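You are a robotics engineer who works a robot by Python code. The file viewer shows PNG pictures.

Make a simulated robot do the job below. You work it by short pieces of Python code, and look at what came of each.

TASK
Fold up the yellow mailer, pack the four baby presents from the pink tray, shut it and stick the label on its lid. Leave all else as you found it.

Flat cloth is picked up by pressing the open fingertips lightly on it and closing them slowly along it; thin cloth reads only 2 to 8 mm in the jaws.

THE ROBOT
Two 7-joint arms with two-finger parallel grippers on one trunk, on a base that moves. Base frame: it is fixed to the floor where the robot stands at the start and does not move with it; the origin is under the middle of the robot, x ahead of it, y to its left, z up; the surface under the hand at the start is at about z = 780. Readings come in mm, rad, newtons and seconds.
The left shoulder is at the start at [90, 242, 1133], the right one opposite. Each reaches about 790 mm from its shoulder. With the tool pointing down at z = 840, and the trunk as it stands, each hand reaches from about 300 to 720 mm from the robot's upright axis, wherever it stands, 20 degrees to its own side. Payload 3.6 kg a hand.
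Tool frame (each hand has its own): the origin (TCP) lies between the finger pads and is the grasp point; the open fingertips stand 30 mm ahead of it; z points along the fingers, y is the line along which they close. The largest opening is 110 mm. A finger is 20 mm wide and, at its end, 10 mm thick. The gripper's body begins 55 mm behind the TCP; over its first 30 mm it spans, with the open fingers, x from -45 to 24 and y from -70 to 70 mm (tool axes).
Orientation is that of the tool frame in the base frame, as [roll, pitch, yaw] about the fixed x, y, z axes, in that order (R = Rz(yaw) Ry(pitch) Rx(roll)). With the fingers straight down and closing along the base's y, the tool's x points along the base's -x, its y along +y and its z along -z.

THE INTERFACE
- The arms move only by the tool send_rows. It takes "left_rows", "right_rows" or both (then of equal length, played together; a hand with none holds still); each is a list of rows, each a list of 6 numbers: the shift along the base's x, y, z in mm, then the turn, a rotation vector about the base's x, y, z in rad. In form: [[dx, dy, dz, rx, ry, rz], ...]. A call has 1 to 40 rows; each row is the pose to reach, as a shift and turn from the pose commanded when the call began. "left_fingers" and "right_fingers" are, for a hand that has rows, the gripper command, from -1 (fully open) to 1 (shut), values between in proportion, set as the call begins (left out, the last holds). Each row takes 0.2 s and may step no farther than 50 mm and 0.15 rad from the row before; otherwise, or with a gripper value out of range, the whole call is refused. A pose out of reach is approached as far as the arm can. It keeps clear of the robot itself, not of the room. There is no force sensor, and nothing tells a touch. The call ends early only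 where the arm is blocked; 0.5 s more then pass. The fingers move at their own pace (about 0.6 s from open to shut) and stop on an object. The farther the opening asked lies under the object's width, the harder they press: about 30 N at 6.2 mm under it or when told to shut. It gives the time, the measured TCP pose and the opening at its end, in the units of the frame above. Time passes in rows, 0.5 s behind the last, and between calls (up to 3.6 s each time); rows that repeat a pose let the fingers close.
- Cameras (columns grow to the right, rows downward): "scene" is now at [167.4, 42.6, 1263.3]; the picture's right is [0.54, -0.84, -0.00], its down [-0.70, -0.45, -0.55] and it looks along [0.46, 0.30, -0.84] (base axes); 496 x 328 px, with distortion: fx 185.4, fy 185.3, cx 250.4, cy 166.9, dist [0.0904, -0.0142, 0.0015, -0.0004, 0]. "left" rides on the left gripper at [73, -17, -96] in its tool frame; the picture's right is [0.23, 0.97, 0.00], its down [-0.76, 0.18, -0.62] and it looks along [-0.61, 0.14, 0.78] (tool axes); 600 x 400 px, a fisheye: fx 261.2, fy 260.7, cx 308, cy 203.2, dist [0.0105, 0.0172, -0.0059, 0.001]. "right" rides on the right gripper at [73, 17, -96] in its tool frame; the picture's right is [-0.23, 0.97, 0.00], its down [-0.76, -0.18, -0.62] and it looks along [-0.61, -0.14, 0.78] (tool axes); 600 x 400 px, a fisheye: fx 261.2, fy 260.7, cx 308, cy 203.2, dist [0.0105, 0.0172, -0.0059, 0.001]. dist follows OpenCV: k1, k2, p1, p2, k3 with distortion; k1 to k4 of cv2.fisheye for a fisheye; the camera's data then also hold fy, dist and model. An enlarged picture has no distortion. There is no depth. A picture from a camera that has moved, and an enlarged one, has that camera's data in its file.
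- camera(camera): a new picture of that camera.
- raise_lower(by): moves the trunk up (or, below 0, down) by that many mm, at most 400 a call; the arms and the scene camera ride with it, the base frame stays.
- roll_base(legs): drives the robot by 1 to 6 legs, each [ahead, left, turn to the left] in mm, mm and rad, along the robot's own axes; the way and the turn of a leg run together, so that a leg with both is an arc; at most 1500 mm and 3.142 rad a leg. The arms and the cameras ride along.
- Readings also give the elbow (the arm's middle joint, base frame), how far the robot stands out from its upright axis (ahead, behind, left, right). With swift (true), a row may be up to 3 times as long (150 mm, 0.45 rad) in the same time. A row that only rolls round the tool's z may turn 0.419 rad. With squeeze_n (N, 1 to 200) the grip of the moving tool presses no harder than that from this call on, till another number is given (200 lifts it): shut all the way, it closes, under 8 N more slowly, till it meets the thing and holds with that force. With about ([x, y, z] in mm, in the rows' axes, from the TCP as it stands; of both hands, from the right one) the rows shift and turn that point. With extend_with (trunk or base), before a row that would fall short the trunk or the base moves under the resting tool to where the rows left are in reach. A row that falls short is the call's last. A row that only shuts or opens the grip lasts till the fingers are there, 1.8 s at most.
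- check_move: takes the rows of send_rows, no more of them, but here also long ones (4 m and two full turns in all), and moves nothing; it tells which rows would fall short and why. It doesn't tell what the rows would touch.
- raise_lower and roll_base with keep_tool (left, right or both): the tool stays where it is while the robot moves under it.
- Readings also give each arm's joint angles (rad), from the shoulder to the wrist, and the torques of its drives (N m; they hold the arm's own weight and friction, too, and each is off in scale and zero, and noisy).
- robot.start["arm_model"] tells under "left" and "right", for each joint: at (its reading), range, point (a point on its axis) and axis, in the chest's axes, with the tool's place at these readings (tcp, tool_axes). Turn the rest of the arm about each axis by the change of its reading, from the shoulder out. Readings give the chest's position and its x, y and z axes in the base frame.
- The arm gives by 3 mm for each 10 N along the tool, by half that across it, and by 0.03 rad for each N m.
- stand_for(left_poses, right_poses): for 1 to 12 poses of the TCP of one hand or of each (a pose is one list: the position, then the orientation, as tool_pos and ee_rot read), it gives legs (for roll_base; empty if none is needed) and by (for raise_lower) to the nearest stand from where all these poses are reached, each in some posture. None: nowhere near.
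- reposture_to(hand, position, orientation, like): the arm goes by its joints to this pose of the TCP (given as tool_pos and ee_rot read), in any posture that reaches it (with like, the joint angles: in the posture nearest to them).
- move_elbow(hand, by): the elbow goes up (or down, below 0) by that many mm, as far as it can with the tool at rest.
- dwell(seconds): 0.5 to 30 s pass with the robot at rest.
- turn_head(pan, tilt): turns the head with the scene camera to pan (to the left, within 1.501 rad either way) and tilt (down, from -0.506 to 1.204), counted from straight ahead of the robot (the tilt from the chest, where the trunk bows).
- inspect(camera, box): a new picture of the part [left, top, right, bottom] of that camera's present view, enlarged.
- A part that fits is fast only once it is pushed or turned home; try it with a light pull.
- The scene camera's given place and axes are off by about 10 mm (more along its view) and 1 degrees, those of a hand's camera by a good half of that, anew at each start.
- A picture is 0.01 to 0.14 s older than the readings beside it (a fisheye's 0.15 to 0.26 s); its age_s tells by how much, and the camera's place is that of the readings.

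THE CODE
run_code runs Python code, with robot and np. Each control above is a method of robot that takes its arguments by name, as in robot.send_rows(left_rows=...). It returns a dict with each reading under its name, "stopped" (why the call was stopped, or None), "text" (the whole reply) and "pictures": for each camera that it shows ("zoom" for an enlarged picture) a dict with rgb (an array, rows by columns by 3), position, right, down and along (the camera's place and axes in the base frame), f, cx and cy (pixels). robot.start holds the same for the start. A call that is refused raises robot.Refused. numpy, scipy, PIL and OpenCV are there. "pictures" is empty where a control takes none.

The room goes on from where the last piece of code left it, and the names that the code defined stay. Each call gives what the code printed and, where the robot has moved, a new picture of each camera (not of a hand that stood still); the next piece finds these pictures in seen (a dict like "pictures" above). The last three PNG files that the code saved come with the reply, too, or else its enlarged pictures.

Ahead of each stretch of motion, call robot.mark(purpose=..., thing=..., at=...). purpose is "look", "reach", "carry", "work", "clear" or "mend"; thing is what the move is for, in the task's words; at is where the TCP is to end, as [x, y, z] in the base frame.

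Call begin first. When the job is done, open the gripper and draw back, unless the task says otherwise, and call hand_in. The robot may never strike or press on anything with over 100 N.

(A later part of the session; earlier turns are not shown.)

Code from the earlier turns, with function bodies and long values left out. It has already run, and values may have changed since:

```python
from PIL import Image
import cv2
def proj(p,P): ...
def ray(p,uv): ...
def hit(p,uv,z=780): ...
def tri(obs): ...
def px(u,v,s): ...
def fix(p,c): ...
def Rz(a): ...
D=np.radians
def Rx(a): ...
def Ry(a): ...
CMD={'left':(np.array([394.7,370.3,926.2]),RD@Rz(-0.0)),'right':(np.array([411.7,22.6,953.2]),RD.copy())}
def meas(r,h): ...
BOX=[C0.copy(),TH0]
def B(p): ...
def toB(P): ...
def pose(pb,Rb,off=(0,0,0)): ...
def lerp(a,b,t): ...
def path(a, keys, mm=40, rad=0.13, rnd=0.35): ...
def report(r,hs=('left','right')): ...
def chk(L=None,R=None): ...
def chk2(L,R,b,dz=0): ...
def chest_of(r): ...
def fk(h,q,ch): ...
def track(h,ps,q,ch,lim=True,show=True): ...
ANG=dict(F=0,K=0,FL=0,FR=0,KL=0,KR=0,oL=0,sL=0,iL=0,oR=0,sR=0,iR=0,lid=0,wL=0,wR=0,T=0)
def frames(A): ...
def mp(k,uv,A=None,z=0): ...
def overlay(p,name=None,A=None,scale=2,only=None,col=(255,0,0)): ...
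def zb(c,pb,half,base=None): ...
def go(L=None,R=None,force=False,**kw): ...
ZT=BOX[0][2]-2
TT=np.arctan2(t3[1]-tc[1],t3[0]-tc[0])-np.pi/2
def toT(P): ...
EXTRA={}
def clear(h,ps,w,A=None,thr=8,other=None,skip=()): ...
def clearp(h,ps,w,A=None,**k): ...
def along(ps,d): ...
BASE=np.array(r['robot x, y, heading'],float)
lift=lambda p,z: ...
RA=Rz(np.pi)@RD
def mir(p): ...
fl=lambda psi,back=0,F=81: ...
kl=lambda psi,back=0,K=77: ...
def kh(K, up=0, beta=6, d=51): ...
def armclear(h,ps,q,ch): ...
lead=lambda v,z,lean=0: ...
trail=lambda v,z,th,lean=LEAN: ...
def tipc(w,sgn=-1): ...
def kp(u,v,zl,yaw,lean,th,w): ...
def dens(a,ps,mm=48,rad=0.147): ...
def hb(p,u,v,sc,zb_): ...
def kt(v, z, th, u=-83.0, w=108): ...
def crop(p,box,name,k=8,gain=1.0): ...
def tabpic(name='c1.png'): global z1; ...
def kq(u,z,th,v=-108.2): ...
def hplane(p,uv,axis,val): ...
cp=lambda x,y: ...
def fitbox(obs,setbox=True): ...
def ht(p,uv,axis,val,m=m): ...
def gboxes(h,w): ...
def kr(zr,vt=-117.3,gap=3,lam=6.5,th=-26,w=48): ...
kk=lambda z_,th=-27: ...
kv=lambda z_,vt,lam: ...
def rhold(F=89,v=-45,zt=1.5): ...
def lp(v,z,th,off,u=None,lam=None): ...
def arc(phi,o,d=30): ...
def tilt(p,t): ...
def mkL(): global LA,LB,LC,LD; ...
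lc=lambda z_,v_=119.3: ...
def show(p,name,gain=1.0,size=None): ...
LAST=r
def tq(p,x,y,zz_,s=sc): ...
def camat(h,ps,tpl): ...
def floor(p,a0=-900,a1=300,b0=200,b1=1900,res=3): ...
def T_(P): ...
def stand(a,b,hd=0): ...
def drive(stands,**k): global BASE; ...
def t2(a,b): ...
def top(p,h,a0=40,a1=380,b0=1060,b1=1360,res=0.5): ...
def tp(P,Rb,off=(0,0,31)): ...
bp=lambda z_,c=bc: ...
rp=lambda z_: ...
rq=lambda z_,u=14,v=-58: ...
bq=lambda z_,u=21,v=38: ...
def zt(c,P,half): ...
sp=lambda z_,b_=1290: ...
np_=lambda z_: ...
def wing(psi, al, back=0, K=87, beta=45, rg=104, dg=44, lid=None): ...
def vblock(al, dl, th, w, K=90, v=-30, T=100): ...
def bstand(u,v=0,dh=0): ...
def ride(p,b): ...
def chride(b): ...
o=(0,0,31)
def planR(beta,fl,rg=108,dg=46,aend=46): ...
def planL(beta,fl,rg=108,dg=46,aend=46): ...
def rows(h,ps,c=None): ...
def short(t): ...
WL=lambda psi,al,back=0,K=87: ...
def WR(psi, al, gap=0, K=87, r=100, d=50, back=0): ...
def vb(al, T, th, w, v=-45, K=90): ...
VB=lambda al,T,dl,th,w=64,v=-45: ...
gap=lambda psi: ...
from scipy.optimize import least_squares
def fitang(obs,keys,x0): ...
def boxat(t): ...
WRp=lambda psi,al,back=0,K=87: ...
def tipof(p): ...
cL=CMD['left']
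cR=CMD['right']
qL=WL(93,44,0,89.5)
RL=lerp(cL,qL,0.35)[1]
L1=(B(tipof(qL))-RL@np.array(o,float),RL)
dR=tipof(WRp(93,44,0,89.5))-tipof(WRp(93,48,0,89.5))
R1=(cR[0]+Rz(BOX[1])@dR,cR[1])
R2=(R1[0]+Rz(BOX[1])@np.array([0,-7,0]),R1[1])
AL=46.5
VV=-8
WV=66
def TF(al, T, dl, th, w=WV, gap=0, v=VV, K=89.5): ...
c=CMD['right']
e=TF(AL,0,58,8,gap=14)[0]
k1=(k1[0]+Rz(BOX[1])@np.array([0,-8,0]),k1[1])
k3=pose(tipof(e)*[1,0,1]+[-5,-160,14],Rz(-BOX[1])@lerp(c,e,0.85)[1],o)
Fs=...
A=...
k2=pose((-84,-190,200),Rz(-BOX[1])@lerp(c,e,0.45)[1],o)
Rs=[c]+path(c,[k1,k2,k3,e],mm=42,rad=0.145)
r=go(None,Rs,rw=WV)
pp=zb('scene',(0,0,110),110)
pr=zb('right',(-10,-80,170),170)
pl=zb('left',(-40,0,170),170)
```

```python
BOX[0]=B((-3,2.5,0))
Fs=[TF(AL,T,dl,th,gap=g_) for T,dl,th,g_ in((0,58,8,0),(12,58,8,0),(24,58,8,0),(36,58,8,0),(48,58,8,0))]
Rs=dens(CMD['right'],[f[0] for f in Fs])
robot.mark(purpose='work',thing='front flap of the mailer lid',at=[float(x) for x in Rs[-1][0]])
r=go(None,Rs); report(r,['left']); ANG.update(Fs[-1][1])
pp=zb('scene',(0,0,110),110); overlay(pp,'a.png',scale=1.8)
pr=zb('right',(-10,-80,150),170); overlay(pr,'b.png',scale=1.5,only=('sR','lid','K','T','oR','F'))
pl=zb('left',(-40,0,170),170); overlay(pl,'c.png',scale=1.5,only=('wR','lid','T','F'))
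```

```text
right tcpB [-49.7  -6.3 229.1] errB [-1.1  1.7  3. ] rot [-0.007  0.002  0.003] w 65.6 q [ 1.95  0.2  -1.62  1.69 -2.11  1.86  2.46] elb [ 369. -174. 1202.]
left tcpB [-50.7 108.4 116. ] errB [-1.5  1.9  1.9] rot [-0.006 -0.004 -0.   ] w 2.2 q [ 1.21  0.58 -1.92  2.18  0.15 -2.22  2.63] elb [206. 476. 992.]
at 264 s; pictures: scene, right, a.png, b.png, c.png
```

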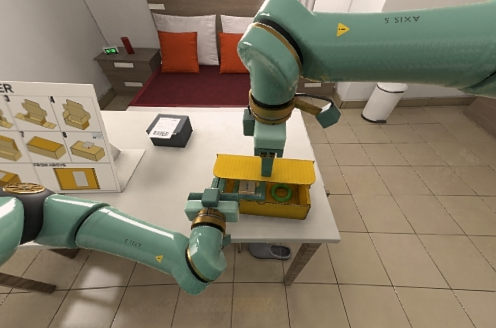

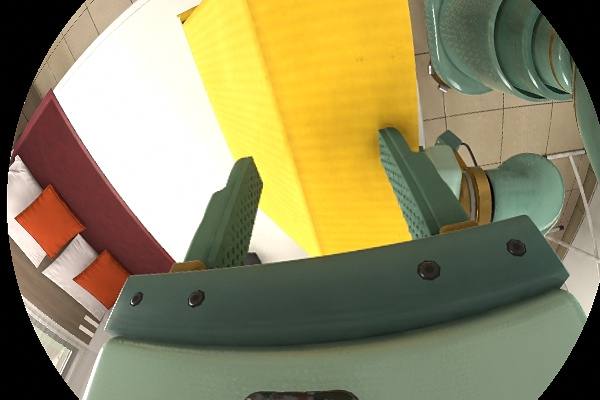

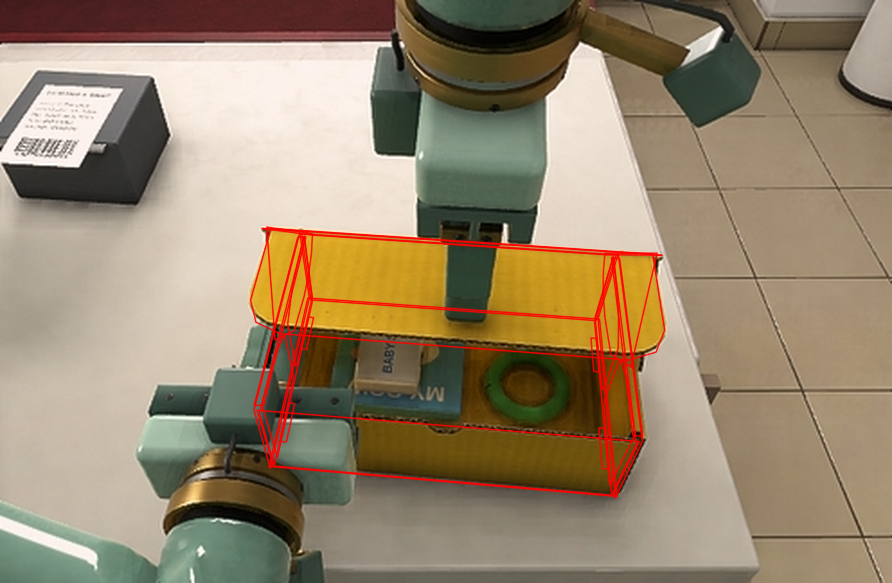

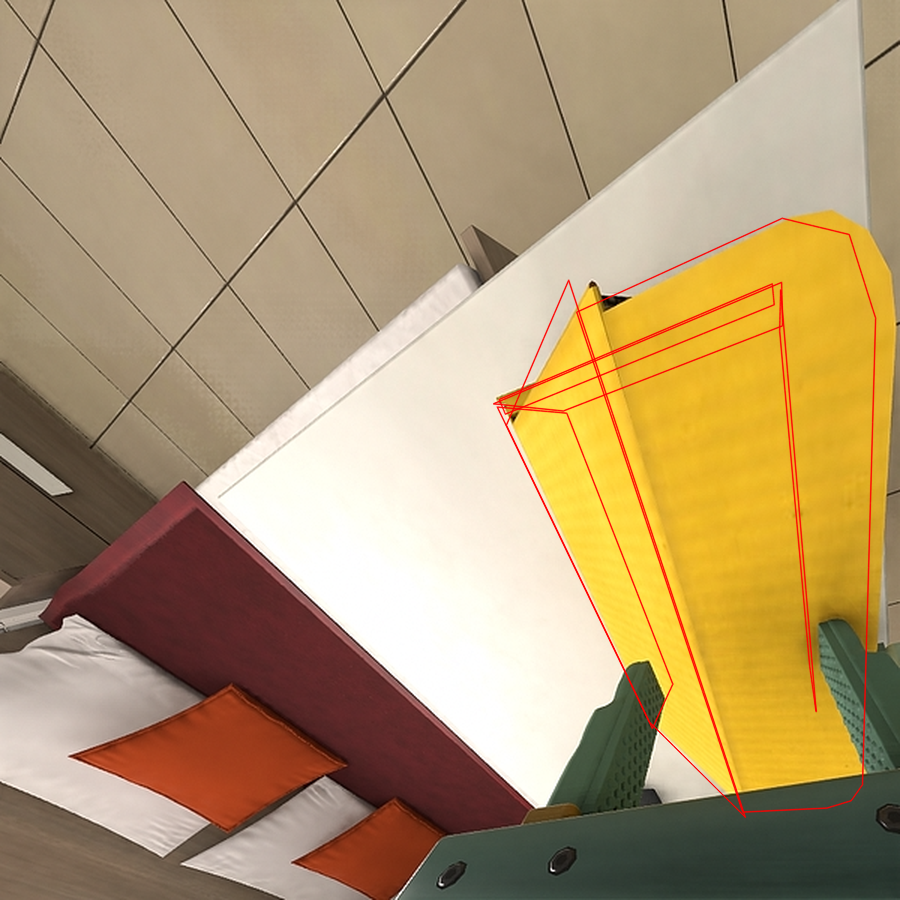

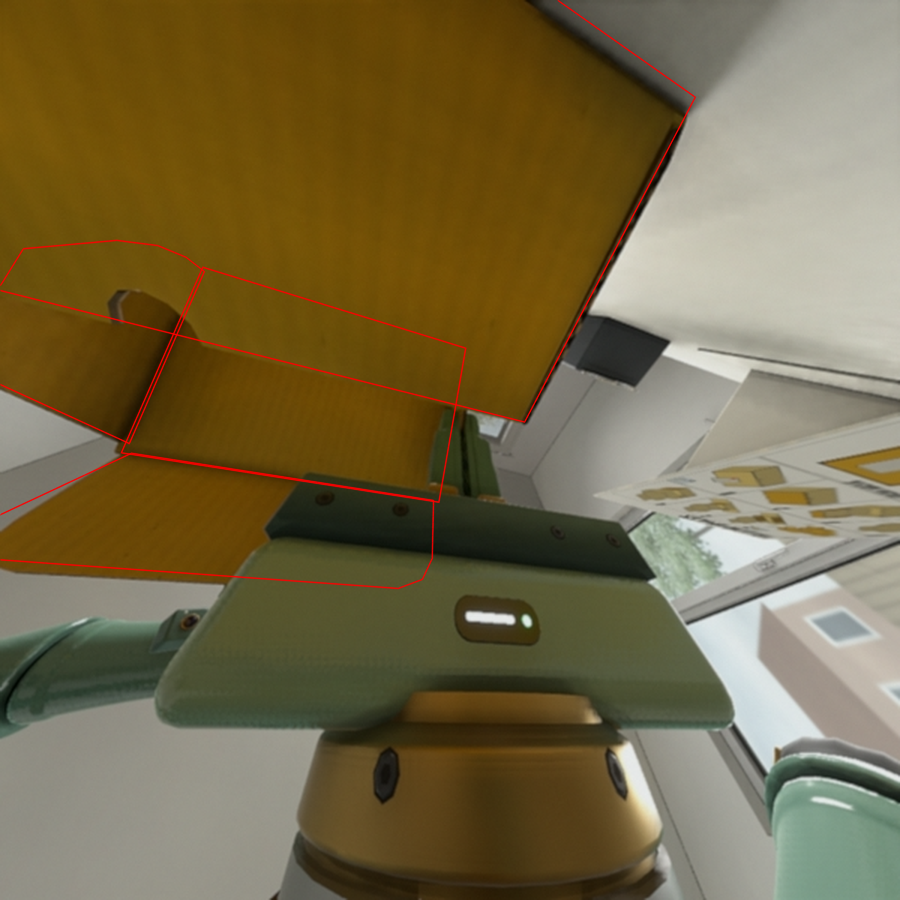

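```python
Fs=[TF(AL,T,dl,th) for T,dl,th in((60,57,8),(72,56,9),(84,55,9.5),(94,54,9.5),(103,54,9))]
Rs=dens(CMD['right'],[lift(f[0],-1.5) for f in Fs])
r=go(None,Rs); report(r,['left']); ANG.update(Fs[-1][1])
pp=zb('scene',(0,0,110),110); overlay(pp,'a.png',scale=1.8)
pr=zb('right',(-10,-80,130),170); overlay(pr,'b.png',scale=1.5,only=('sR','lid','K','T','oR','F'))
pl=zb('left',(-40,0,150),170); overlay(pl,'c.png',scale=1.5,only=('wR','lid','T','F'))
```

```text
right tcpB [-32.5  -7.  182. ] errB [-3.   1.   2.2] rot [-0.001  0.003  0.002] w 66.0 q [ 1.86  0.2  -1.67  1.65 -2.18  1.77  2.48] elb [ 369. -170. 1174.]
left tcpB [-50.2 108.7 116.1] errB [-1.   2.2  2. ] rot [-0.     0.013 -0.001] w 2.2 q [ 1.22  0.59 -1.91  2.18  0.17 -2.21  2.62] elb [206. 478. 996.]
at 265 s; pictures: scene, right, left, a.png, b.png, c.png
```

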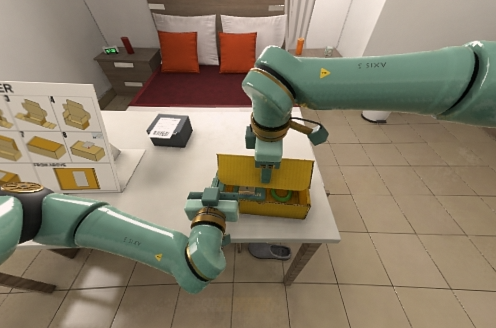

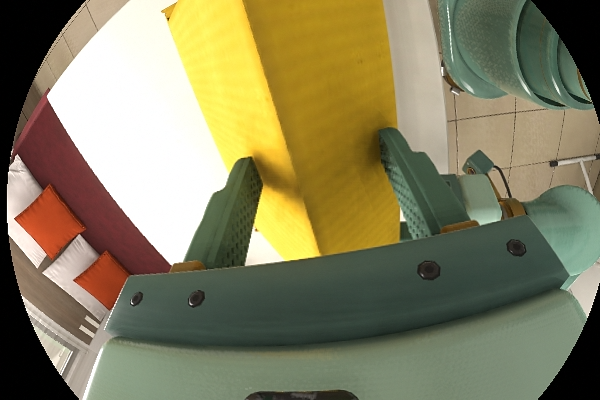

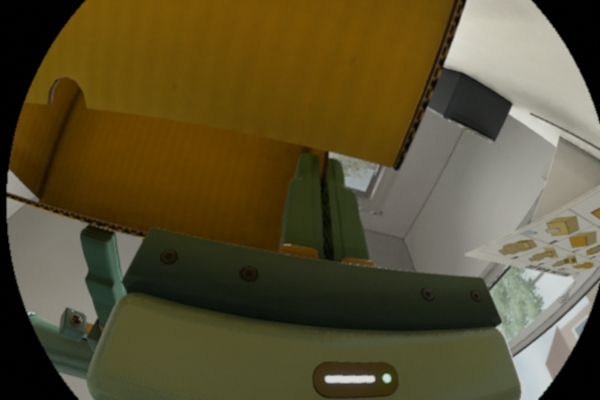

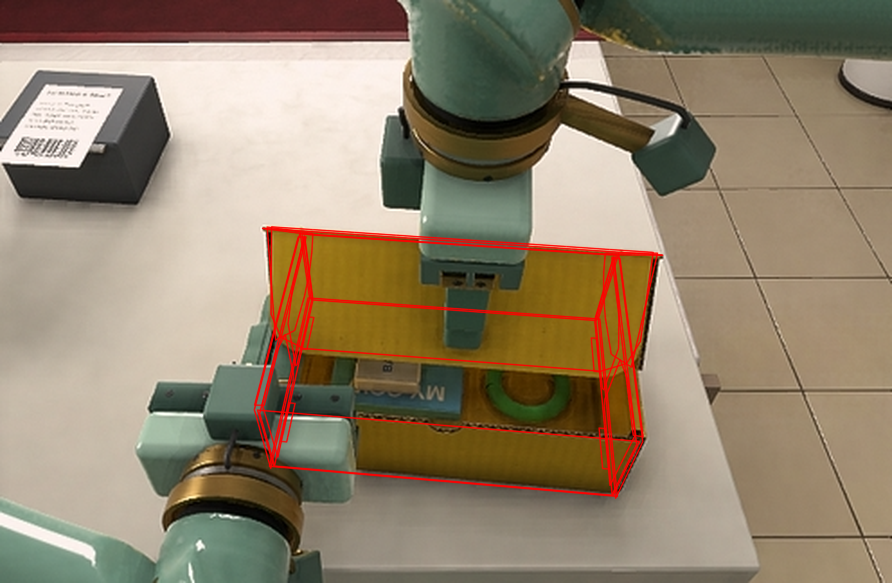

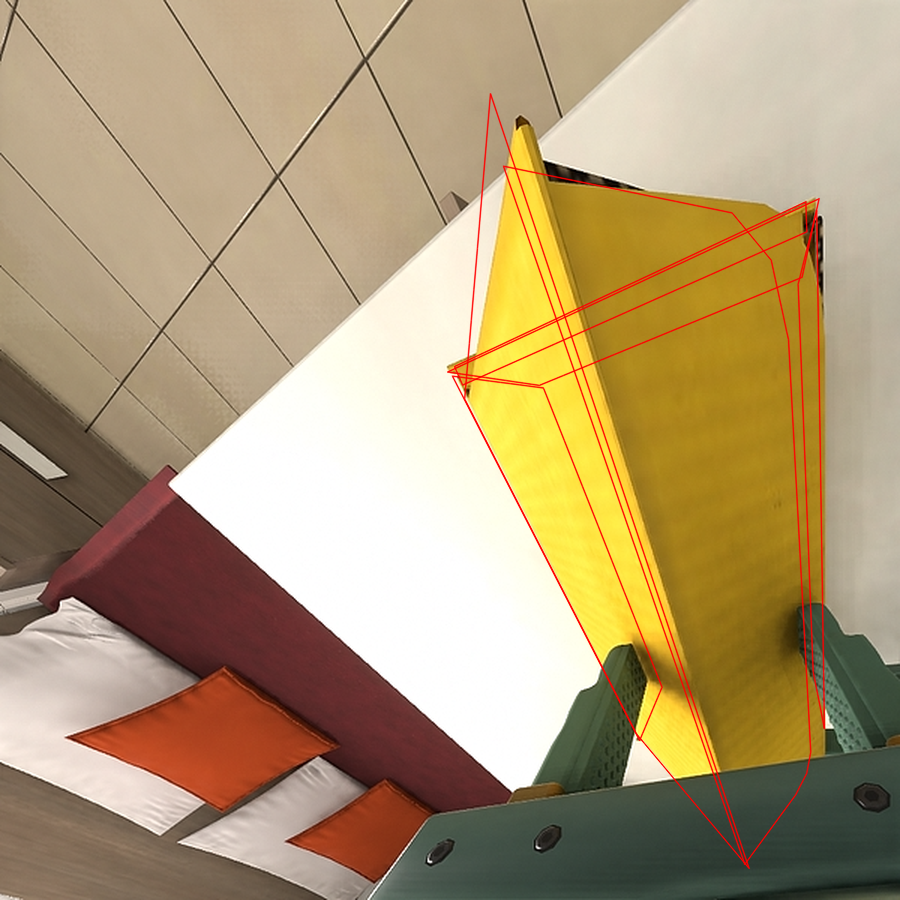

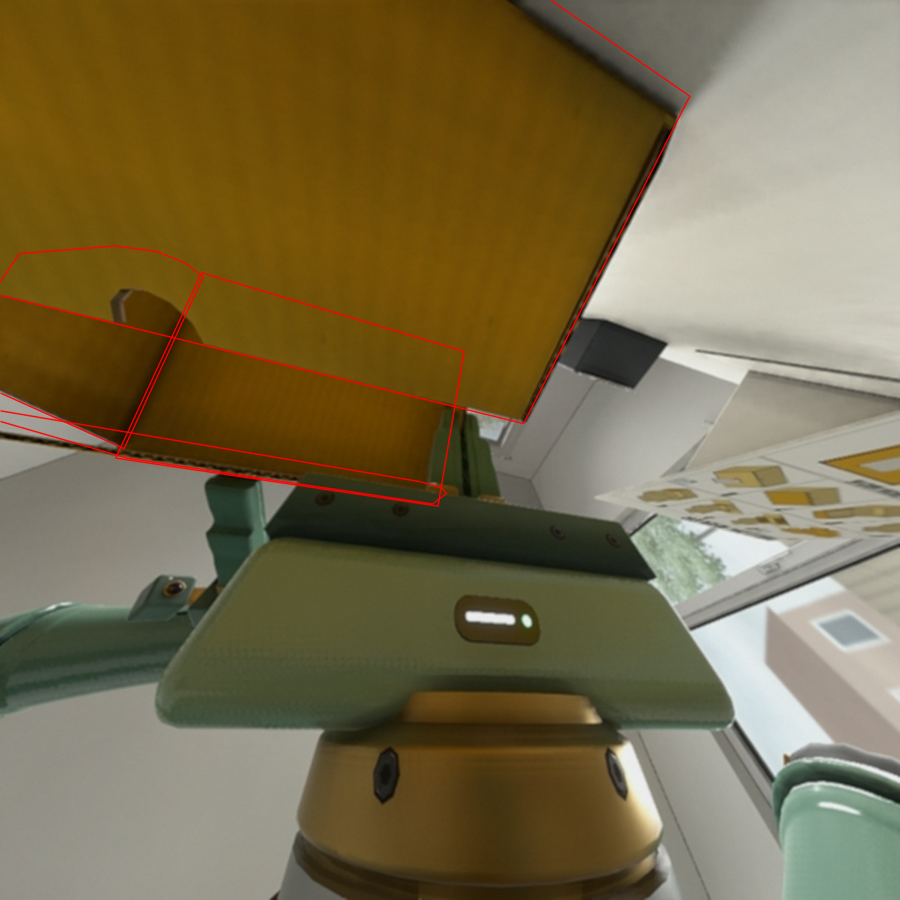

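```python
pl_t=pl; pr_t=pr; pp_t=pp
zs=zt('scene',(385,545,55),32); show(zs,'a.png',size=(992,int(2*zs['rgb'].shape[0]))); print(zs['rgb'].shape)
zl=zt('left',(385,545,55),45); show(zl,'b.png',gain=1.3,size=(900,900)); print(zl['rgb'].shape)
```

```text
(324, 496, 3)
(600, 600, 3)
at 265 s; pictures: a.png, b.png
```

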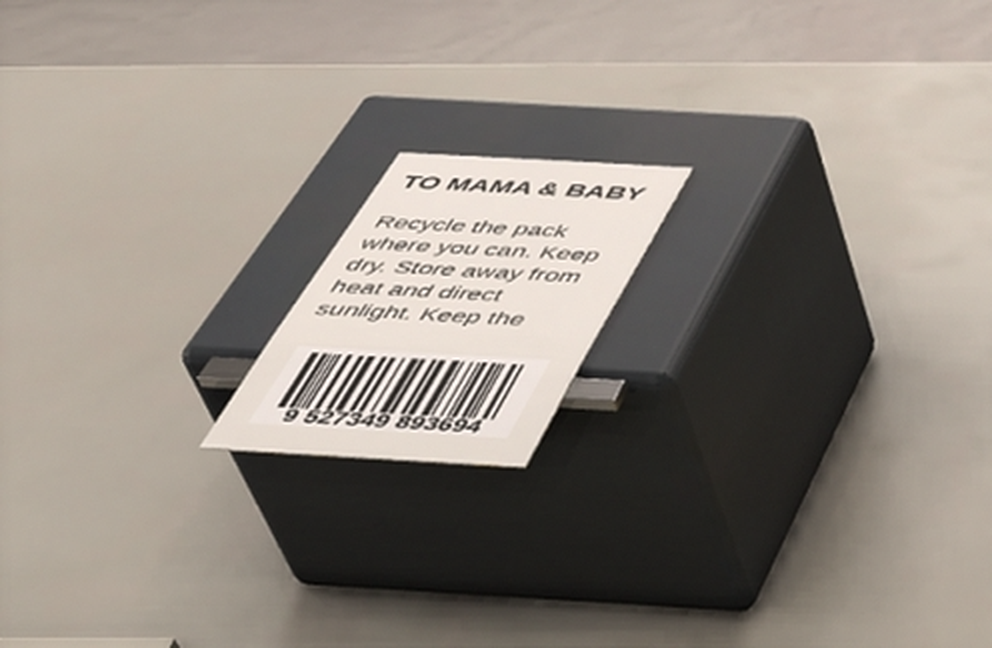

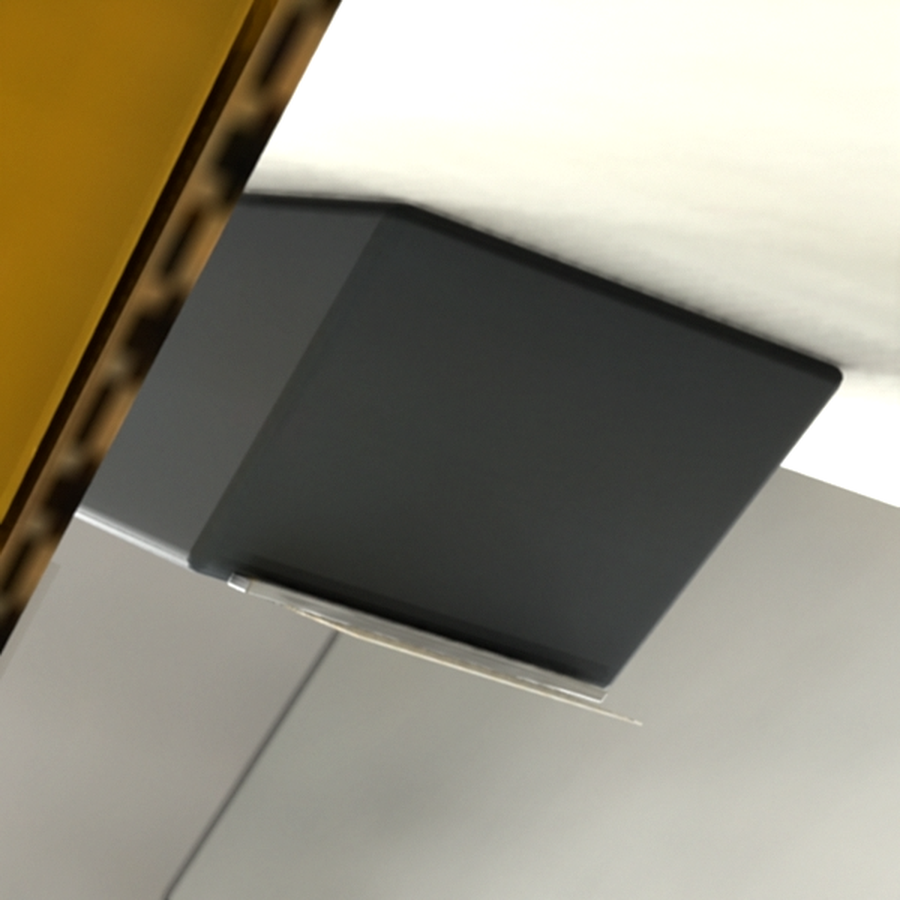

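```python
def tr(a,b):
    t=tri([(zs,px(*a,2)),(zl,px(*b,1.5))]); return t
for n,a,b in (('lab FL',(201,446),(642,724)),('lab FR',(526,467),(338,632)),('top FL',(183,355),(610,683)),('top FR',(672,380),(190,565)),('bot FL',(300,585),(842,375)),('bot FR',(750,610),(392,203)),('plate R',(620,408),(245,590)),('plate L',(198,385),(603,700))):
    try:
        t=tr(a,b); print(n,toT(t[0]).round(1),np.round(t[1],1))
    except Exception as e: print(n,e)
```

```text
lab FL [318.6 584.8  74.6] [0.4 0.4]
lab FR [312.3 507.8  75.1] [2.2 2.2]
top FL [355.7 603.7  71.1] [0.4 0.4]
top FR [343.1 485.3  73.8] [0.1 0.1]
bot FL [351.8 600.5   2.4] [1. 1.]
bot FR [343.  485.1   2.1] [1.1 1.1]
plate R [332.4 494.1  74.4] [0.3 0.3]
plate L [341.5 593.4  74. ] [0.9 0.9]
at 265 s; pictures: none, as the robot has not moved
```

```python
LC=np.array([toT(hit(zs,px(*a,2),ZT+74.7)[0]) for a in((201,446),(526,467),(692,167),(398,153))]); print(LC.round(1))
print('sides',[np.linalg.norm(LC[i]-LC[(i+1)%4]).round(1) for i in range(4)])
ax=(LC[2]+LC[3]-LC[0]-LC[1]); lh=np.arctan2(ax[1],ax[0]); print('heading',np.degrees(lh), np.degrees(np.arctan2(*(LC[0]-LC[1])[[1,0]]))-90)
LF=(LC[0]+LC[1])/2; print('front mid',LF.round(1), 'in box',toB(T_(LF)).round())
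# tool level, pointing along +a, closing vertically; camera to the left (s=1) or right (s=-1)
def RH(s,pitch=0,yaw=0):
    z=np.array([1.,0,0]); x=np.array([0,s,0.]); return Rz(D(yaw))@Ry(D(pitch))@np.stack([x,np.cross(z,x),z],1)
c=CMD['left']; ch=chest_of(LAST)
for s in (1,-1):
    g=tp(LF+Rz(lh)@[16,0,0],RH(s,0,np.degrees(lh)))
    seq=[along(c,-50),pose((-70,230,130),Rz(-BOX[1])@lerp(c,g,0.5)[1],o),along(g,-60),g,lift(along(g,-40),40),pose((-60,150,120),RH(s,5),o),pose((-42,-20,110),RH(s,8),o),pose((-42,-20,93),RH(s,8),o),pose((-85,-20,97),RH(s,8),o)]
    print(s); track('left',seq,LAST['left_joint angles'],ch); print(short(chk2(seq,None,BASE))); print(armclear('left',seq,LAST['left_joint angles'],ch)); print(clear('left',g,20,thr=40))
```

```text
[[318.3 585.   74.7]
 [311.3 509.8  74.7]
 [426.  500.9  74.7]
 [431.7 576.1  74.7]]
sides [np.float64(75.5), np.float64(115.0), np.float64(75.5), np.float64(113.7)]
heading -4.459553262787738 -5.329306139552713
front mid [314.8 547.4  74.7] in box [144. 363.  73.]
1
0 [ 1.09  0.58 -1.9   2.29  0.13 -2.38  2.63] err 0.0 elbow [185. 474. 965.] wrist [162. 190. 915.]
1 [ 1.53  0.9  -2.44  2.42  0.05 -2.31  2.16] err 0.0 elbow [ 161.  555. 1074.] wrist [144. 311. 920.]
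2 [ 1.68  0.88 -2.55  1.65 -0.36 -1.49  1.54] err 0.0 elbow [ 172.  554. 1103.] wrist [294. 470. 854.]
3 [ 1.67  0.75 -2.53  1.42 -0.35 -1.34  1.59] err 0.0 elbow [ 204.  528. 1097.] wrist [353. 479. 854.]
4 [ 1.8   0.91 -2.55  1.7  -0.36 -1.38  1.45] err 0.0 elbow [ 167.  560. 1128.] wrist [314. 473. 894.]
5 [ 1.32  0.71 -2.13  2.36  0.16 -2.32  1.17] err 0.0 elbow [ 191.  512. 1023.] wrist [163. 242. 921.]
6 [ 1.15  0.18 -1.84  1.99  0.41 -2.43  1.05] err 0.0 elbow [242. 361. 959.] wrist [204.  76. 922.]
7 [ 1.14  0.18 -1.87  1.95  0.38 -2.41  1.08] err 0.0 elbow [240. 359. 956.] wrist [204.  76. 905.]
8 [ 1.02  0.17 -1.85  2.03  0.36 -2.56  1.08] err 0.0 elbow [217. 354. 928.] wrist [162.  71. 909.]
left hand : row 9 (row 9: the arm would meet the robot's body; short by 11.0 mm and 0.0 rad; the last pose is in reach with the trunk moved by 50.0 mm
[267, 320, 132, 93, 135, 281, 282, 283, 288]
[('card', 'brk', -10.2), ('disp', 'tip-', 16.5), ('table', 'house', 24.7)]
-1
0 [ 1.09  0.58 -1.9   2.29  0.13 -2.38  2.63] err 0.0 elbow [185. 474. 965.] wrist [162. 190. 915.]
1 [ 0.5   1.11 -1.26  2.42 -0.52 -1.56  2.98] err 0.0 elbow [ 19. 571. 990.] wrist [143. 318. 922.]
2 [ 0.19  0.53 -0.1   1.66 -0.81 -0.16  2.98] err 0.0 elbow [  6. 455. 871.] wrist [294. 470. 854.]
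3 [ 0.41  0.47 -0.15  1.42 -0.85 -0.09  2.95] err 0.0 elbow [ 67. 446. 876.] wrist [353. 479. 854.]
4 [ 0.29  0.67 -0.23  1.7  -0.58 -0.32  2.98] err 0.0 elbow [ 25. 492. 898.] wrist [314. 473. 894.]
5 [-0.09  0.38 -0.56  2.36 -0.68 -0.95  2.82] err 0.0 elbow [-75. 391. 852.] wrist [163. 242. 921.]
6 [ 0.08 -0.09 -0.85  1.99 -0.9  -1.1   2.79] err 0.0 elbow [-12. 246. 834.] wrist [204.  76. 922.]
7 [ 0.07 -0.08 -0.85  1.95 -0.94 -1.08  2.85] err 0.0 elbow [-14. 251. 833.] wrist [204.  76. 905.]
8 [-0.03 -0.04 -0.92  2.03 -1.02 -1.12  2.88] err 0.0 elbow [-49. 255. 836.] wrist [162.  70. 909.]
left hand : row 9 (row 9: the arm would meet the robot's body; short by 20.0 mm and 0.0 rad; the last pose is in reach with the trunk moved by 50.0 mm
[267, 348, 132, 93, 135, 397, 484, 481, 506]
[('card', 'wrist', 23.4), ('disp', 'tip+', 16.5), ('table', 'house', 24.7)]
at 265 s; pictures: scene
```

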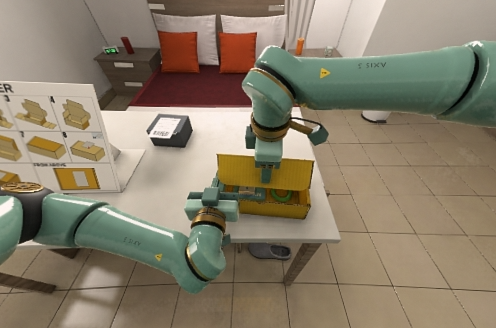

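```python
ch=chest_of(LAST)
def drawarm(p,name,scale=2):
    im=np.array(Image.fromarray(p['rgb']).resize((int(p['rgb'].shape[1]*scale),int(p['rgb'].shape[0]*scale)),Image.LANCZOS))
    for h in('left','right'):
        t,R,P,A=fk(h,LAST[h+'_joint angles'],ch)
        def ln(a,b,col):
            uv=(proj(p,np.linspace(a,b,8))+.5)*scale
            for i in range(7):
                if np.isfinite(uv[i:i+2]).all() and abs(uv[i:i+2]).max()<5e3: cv2.line(im,tuple(uv[i].astype(int)),tuple(uv[i+1].astype(int)),col,1,cv2.LINE_AA)
        ln(P[3],P[5],(255,255,0)); ln(P[5],t,(255,255,0)); ln(P[5],P[5]+A[5]*80,(255,0,0)); ln(P[5],P[5]-A[5]*80,(0,0,255))
    Image.fromarray(im).save(name)
for h in('left','right'):
    t,R,P,A=fk(h,LAST[h+'_joint angles'],ch); print(h,[toB(x).round().tolist() for x in P[3:]],'ax6',(A[5]@Rz(BOX[1])).round(2),'ax5',(A[4]@Rz(BOX[1])).round(2))
z1=fix(robot.inspect(camera='scene',box=[90,180,290,312])['pictures']['zoom'],'scene'); drawarm(z1,'a.png')
z2=fix(robot.inspect(camera='scene',box=[200,20,400,152])['pictures']['zoom'],'scene'); drawarm(z2,'b.png')
z3=fix(robot.inspect(camera='right',box=[420,130,600,310])['pictures']['zoom'],'right'); drawarm(z3,'c.png',1.5)
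```

```text
left [[-208.0, 378.0, 212.0], [-204.0, 289.0, 173.0], [-240.0, 101.0, 133.0], [-185.0, 103.0, 128.0]] ax6 [-0.57  0.72 -0.41] ax5 [0.18 0.96 0.21]
right [[-127.0, -288.0, 391.0], [-87.0, -201.0, 386.0], [-63.0, -7.0, 369.0], [-54.0, -7.0, 315.0]] ax6 [-0.6   0.53 -0.6 ] ax5 [ 0.12  0.99 -0.08]
at 265 s; pictures: a.png, b.png, c.png
```

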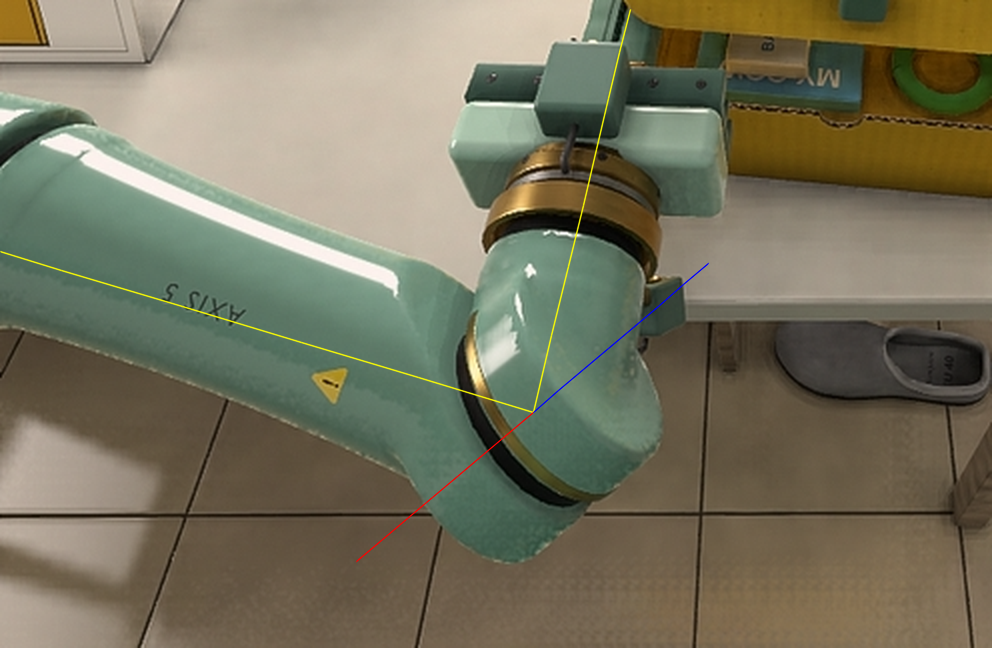

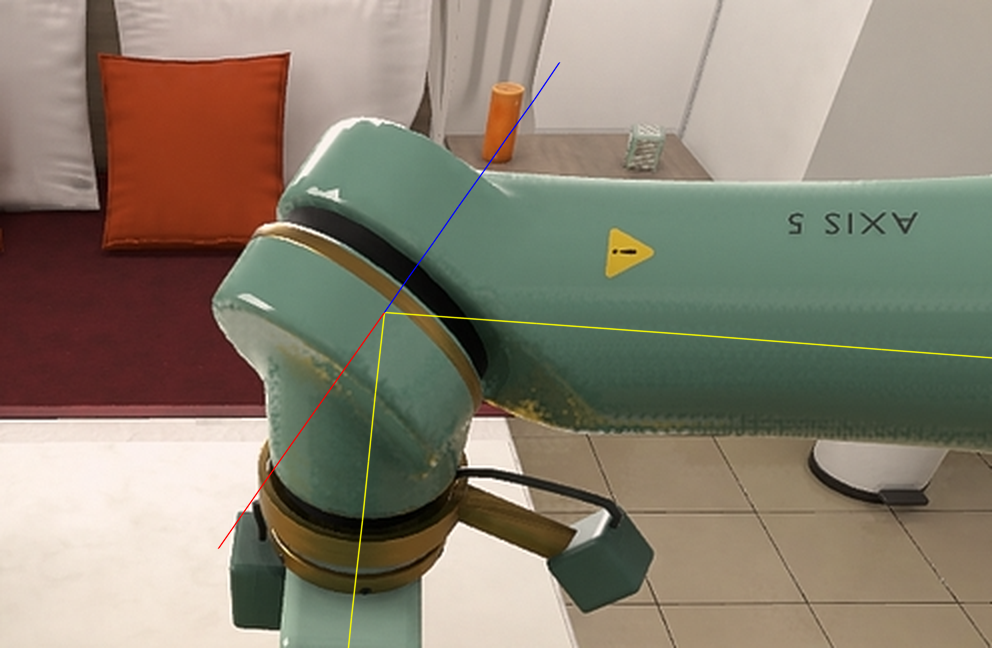

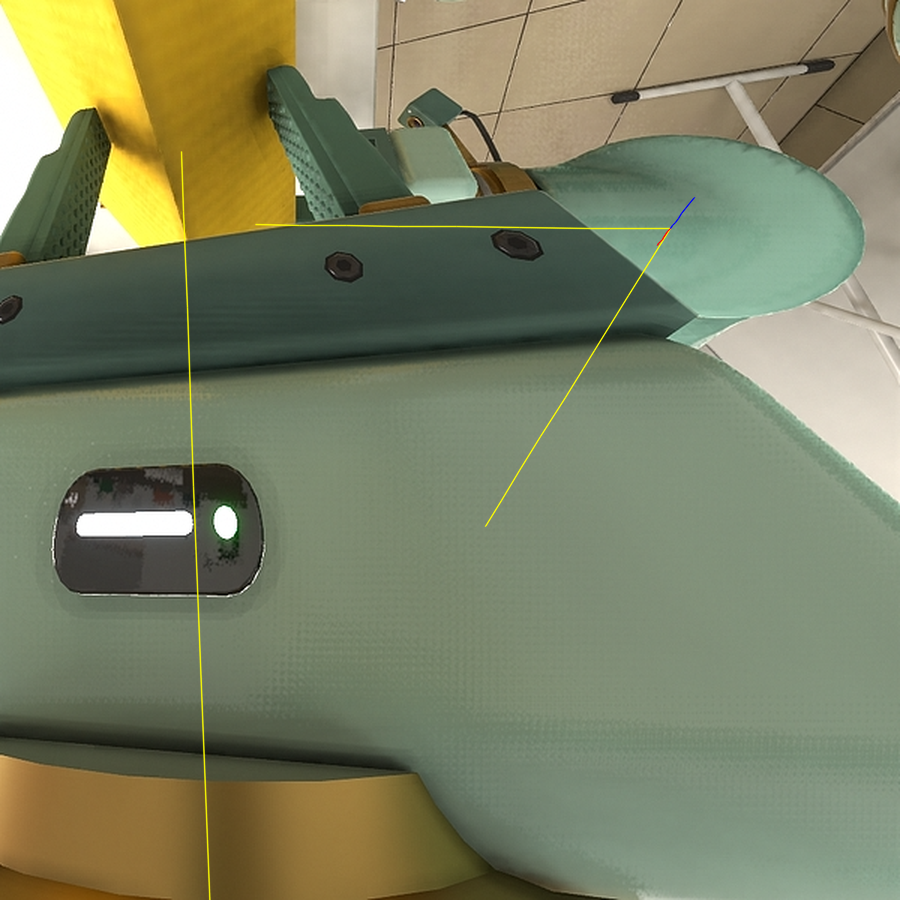

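```python
Cc=toT(EXTRA['card']); print(Cc.min(0).round(),Cc.max(0).round())
z=fix(robot.inspect(camera='scene',box=[40,70,220,200])['pictures']['zoom'],'scene')
im=np.array(Image.fromarray(z['rgb']).resize((z['rgb'].shape[1]*2,z['rgb'].shape[0]*2),Image.LANCZOS))
E=EXTRA['card'][Cc[:,1]<Cc[:,1].min()+12]
for u_,v_ in (proj(z,E)+.5)*2: cv2.circle(im,(int(u_),int(v_)),2,(255,0,0),-1)
Image.fromarray(im).save('a.png')
c=CMD['left']; PIT=6; lh=D(-4.8)
def lab_seq(off):
    g=tp(LF+Rz(lh)@[16,off,0],RH(-1,PIT,np.degrees(lh)))
    k=along(c,-52); m=pose((-72,215,125),Rz(-BOX[1])@lerp(c,g,0.7)[1],o); pre=along(g,-70); pre=(pre[0]+Rz(TT)@[0,-15,0],pre[1])
    a=path(c,[k,m,pre,g],mm=45,rad=0.145)
    b_=path(g,[lift(along(g,-30),35),pose((-20,230,130),RH(-1,8),o),pose((-42,-20+off,115),RH(-1,9),o),pose((-42,-20+off,93),RH(-1,8),o)],mm=70)+[pose((-64,-20+off,96),RH(-1,8),o),pose((-66,40,130),RH(-1,12),o)]
    return a,b_
a,b_=lab_seq(0); print(len(a),len(b_)); print(chk2(a+b_,None,BASE))
for i,q in enumerate(a+b_):
    x=clear('left',q,20,dict(ANG,lid=90,T=90),thr=25)
    if x: print(i,tipof(q).round(),x)
```

```text
[144. 628.   0.] [ 334. 1052.  262.]
15 10
left hand would fall short: row 25 (row 25: the arm would meet the robot's body; short by 33.0 mm and 0.035 rad; the last pose is in reach with the trunk moved by 50.0 mm; with extend_with the robot looks for a place from which the rows are in reach)
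0 [-61. 108. 115.] [('lid', 'tip+', 24.9), ('wL', 'tip+', 24.9)]
14 [160. 363.  73.] [('card', 'wrist', 23.2), ('disp', 'tip+', 17.5)]
20 [-32.  88. 121.] [('lid', 'fin+', 19.8), ('T', 'fin+', 22.0), ('wL', 'fin+', 24.2)]
21 [-38.  24. 118.] [('F', 'fin+', 21.0), ('lid', 'fin+', 16.1), ('T', 'fin+', 17.5)]
22 [-42. -20.  93.] [('F', 'fin+', -4.5), ('lid', 'fin+', -7.9), ('T', 'fin+', -7.9)]
23 [-64. -20.  96.] [('F', 'tip+', 0.4), ('lid', 'tip+', -3.6), ('T', 'tip+', -3.0)]
at 265 s; pictures: scene, a.png
```

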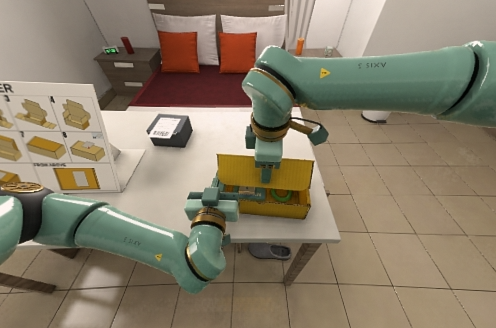

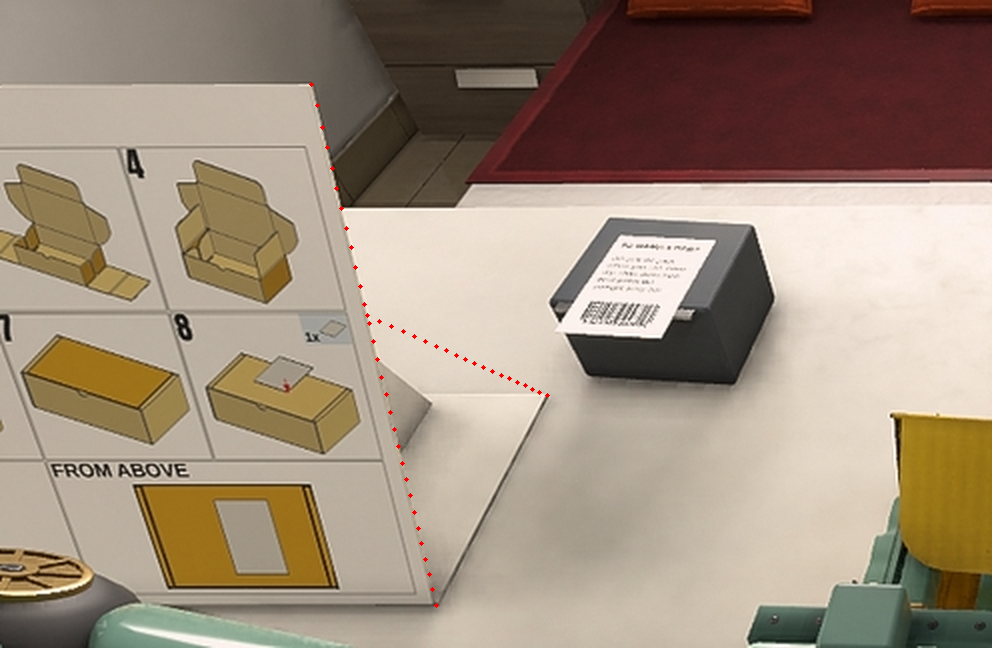

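```python
ps1=zb('scene',(-45,0,110),62); overlay(ps1,'a.png',scale=2,only=('lid','T','F'))
pr1=zb('right',(-20,-60,150),120); show(pr1,'b.png',size=(900,900))
m=meas(LAST,'right')
F=frames(ANG)
for nm,y in(('front',33),('rear',-33)):
    Q=toB(m[0]+m[1]@np.array([0,y,31])); print(nm,Q.round(1),'lid frame',(F['lid'][1].T@(Q-F['lid'][0])).round(1),'T frame',(F['T'][1].T@(Q-F['T'][0])).round(1))
```

```text
front [-60.4  -7.  146.4] lid frame [304.   -7.   53.5] T frame [367.6  -7.   -5. ]
rear [  4.8  -6.9 156.5] lid frame [266.4  -6.9  -0.7] T frame [323.1  -6.9  43.8]
at 265 s; pictures: a.png, b.png
```

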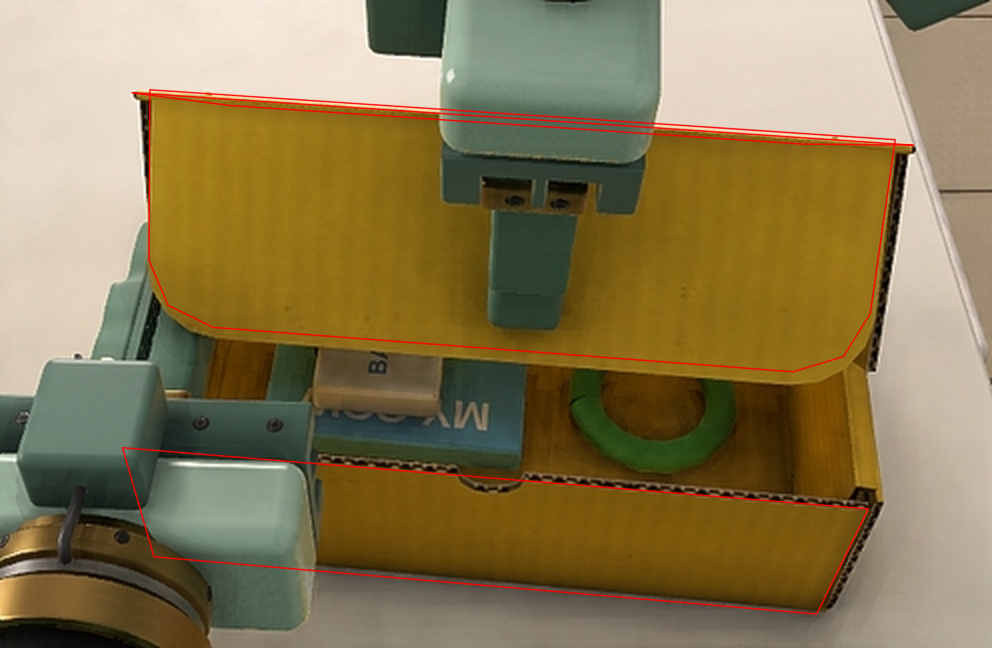

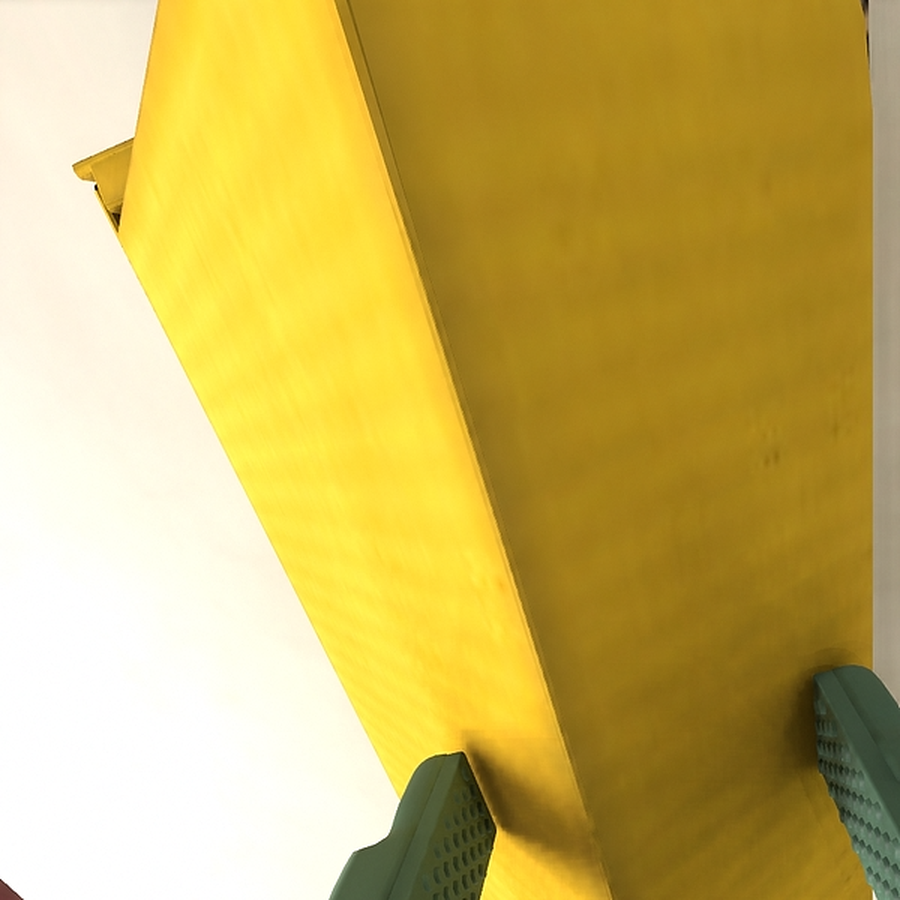

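```python
def fitall(obs,keys,x0,prior=None,setit=True):
    B0=[BOX[0].copy(),BOX[1]]
    def f(x):
        BOX[:]=[B0[0]+Rz(B0[1])@np.array([x[0],x[1],0]),B0[1]+D(x[2])]; A=dict(ANG,**dict(zip(keys,x[3:]))); out=[]
        for pp_,x_,y_,s,k,uv in obs:
            X=B(uv) if k is None else B(mp(k,uv,A,z=-1)); d=ray(pp_,px(x_,y_,s))[0]; out.append(np.cross(X-pp_['position'],d))
        out=np.concatenate(out)
        if prior: out=np.r_[out,[(A[k]-m_)/sd for k,(m_,sd) in prior.items()]]
        return out
    s=least_squares(f,[0,0,0]+list(x0)); res=f(s.x)
    print('shift',s.x[:3].round(1),dict(zip(keys,s.x[3:].round(1).tolist())),'res',np.linalg.norm(res[:3*len(obs)].reshape(-1,3),axis=1).round(1))
    if setit: ANG.update(dict(zip(keys,s.x[3:].tolist())))
    else: BOX[:]=B0
    return s.x
obs=[(ps1,884,503,2,None,(-80,-124.5,79)),(ps1,828,609,2,None,(-80,-124,-1)),(ps1,914,150,2,'lid',(312.5,-113)),(ps1,134,97,2,'lid',(312.5,113)),(ps1,812,384,2,'T',(385,-87.5)),(ps1,200,337,2,'T',(385,87.5)),
(pr_t,522,122,1.5,'lid',(312.5,-113)),(pr_t,765,204,1.5,'T',(365,-107.5)),(pr1,74,163,1.5,None,(80,-124.5,79))]
fitall(obs,('K','lid','T'),(89.5,44,100),{'K':(90,1)}); print('alpha',180-ANG['K']-ANG['lid'])
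F=frames(ANG)
for nm,y in(('front',33),('rear',-33)):
    Q=toB(m[0]+m[1]@np.array([0,y,31])); print(nm,Q.round(1),'lid frame',(F['lid'][1].T@(Q-F['lid'][0])).round(1),'T frame',(F['T'][1].T@(Q-F['T'][0])).round(1))
overlay(ps1,'a.png',scale=2,only=('lid','T','F','sR')); overlay(pr_t,'b.png',scale=1.5,only=('sR','lid','K','T','oR','F')); overlay(pl_t,'c.png',scale=1.5,only=('wR','lid','T','F'))
```

```text
shift [ 1.5  0.  -0.1] {'K': 89.9, 'lid': 44.5, 'T': 94.7} res [0.6 2.6 0.4 1.3 4.4 2.3 3.1 1.6 3.3]
alpha 45.53374580562656
front [-61.9  -7.2 146.4] lid frame [305.6  -7.2  51.7] T frame [365.6  -7.2   1.6]
rear [  3.3  -6.9 156.5] lid frame [267.1  -6.9  -1.9] T frame [315.4  -6.9  44.3]
at 265 s; pictures: a.png, b.png, c.png
```

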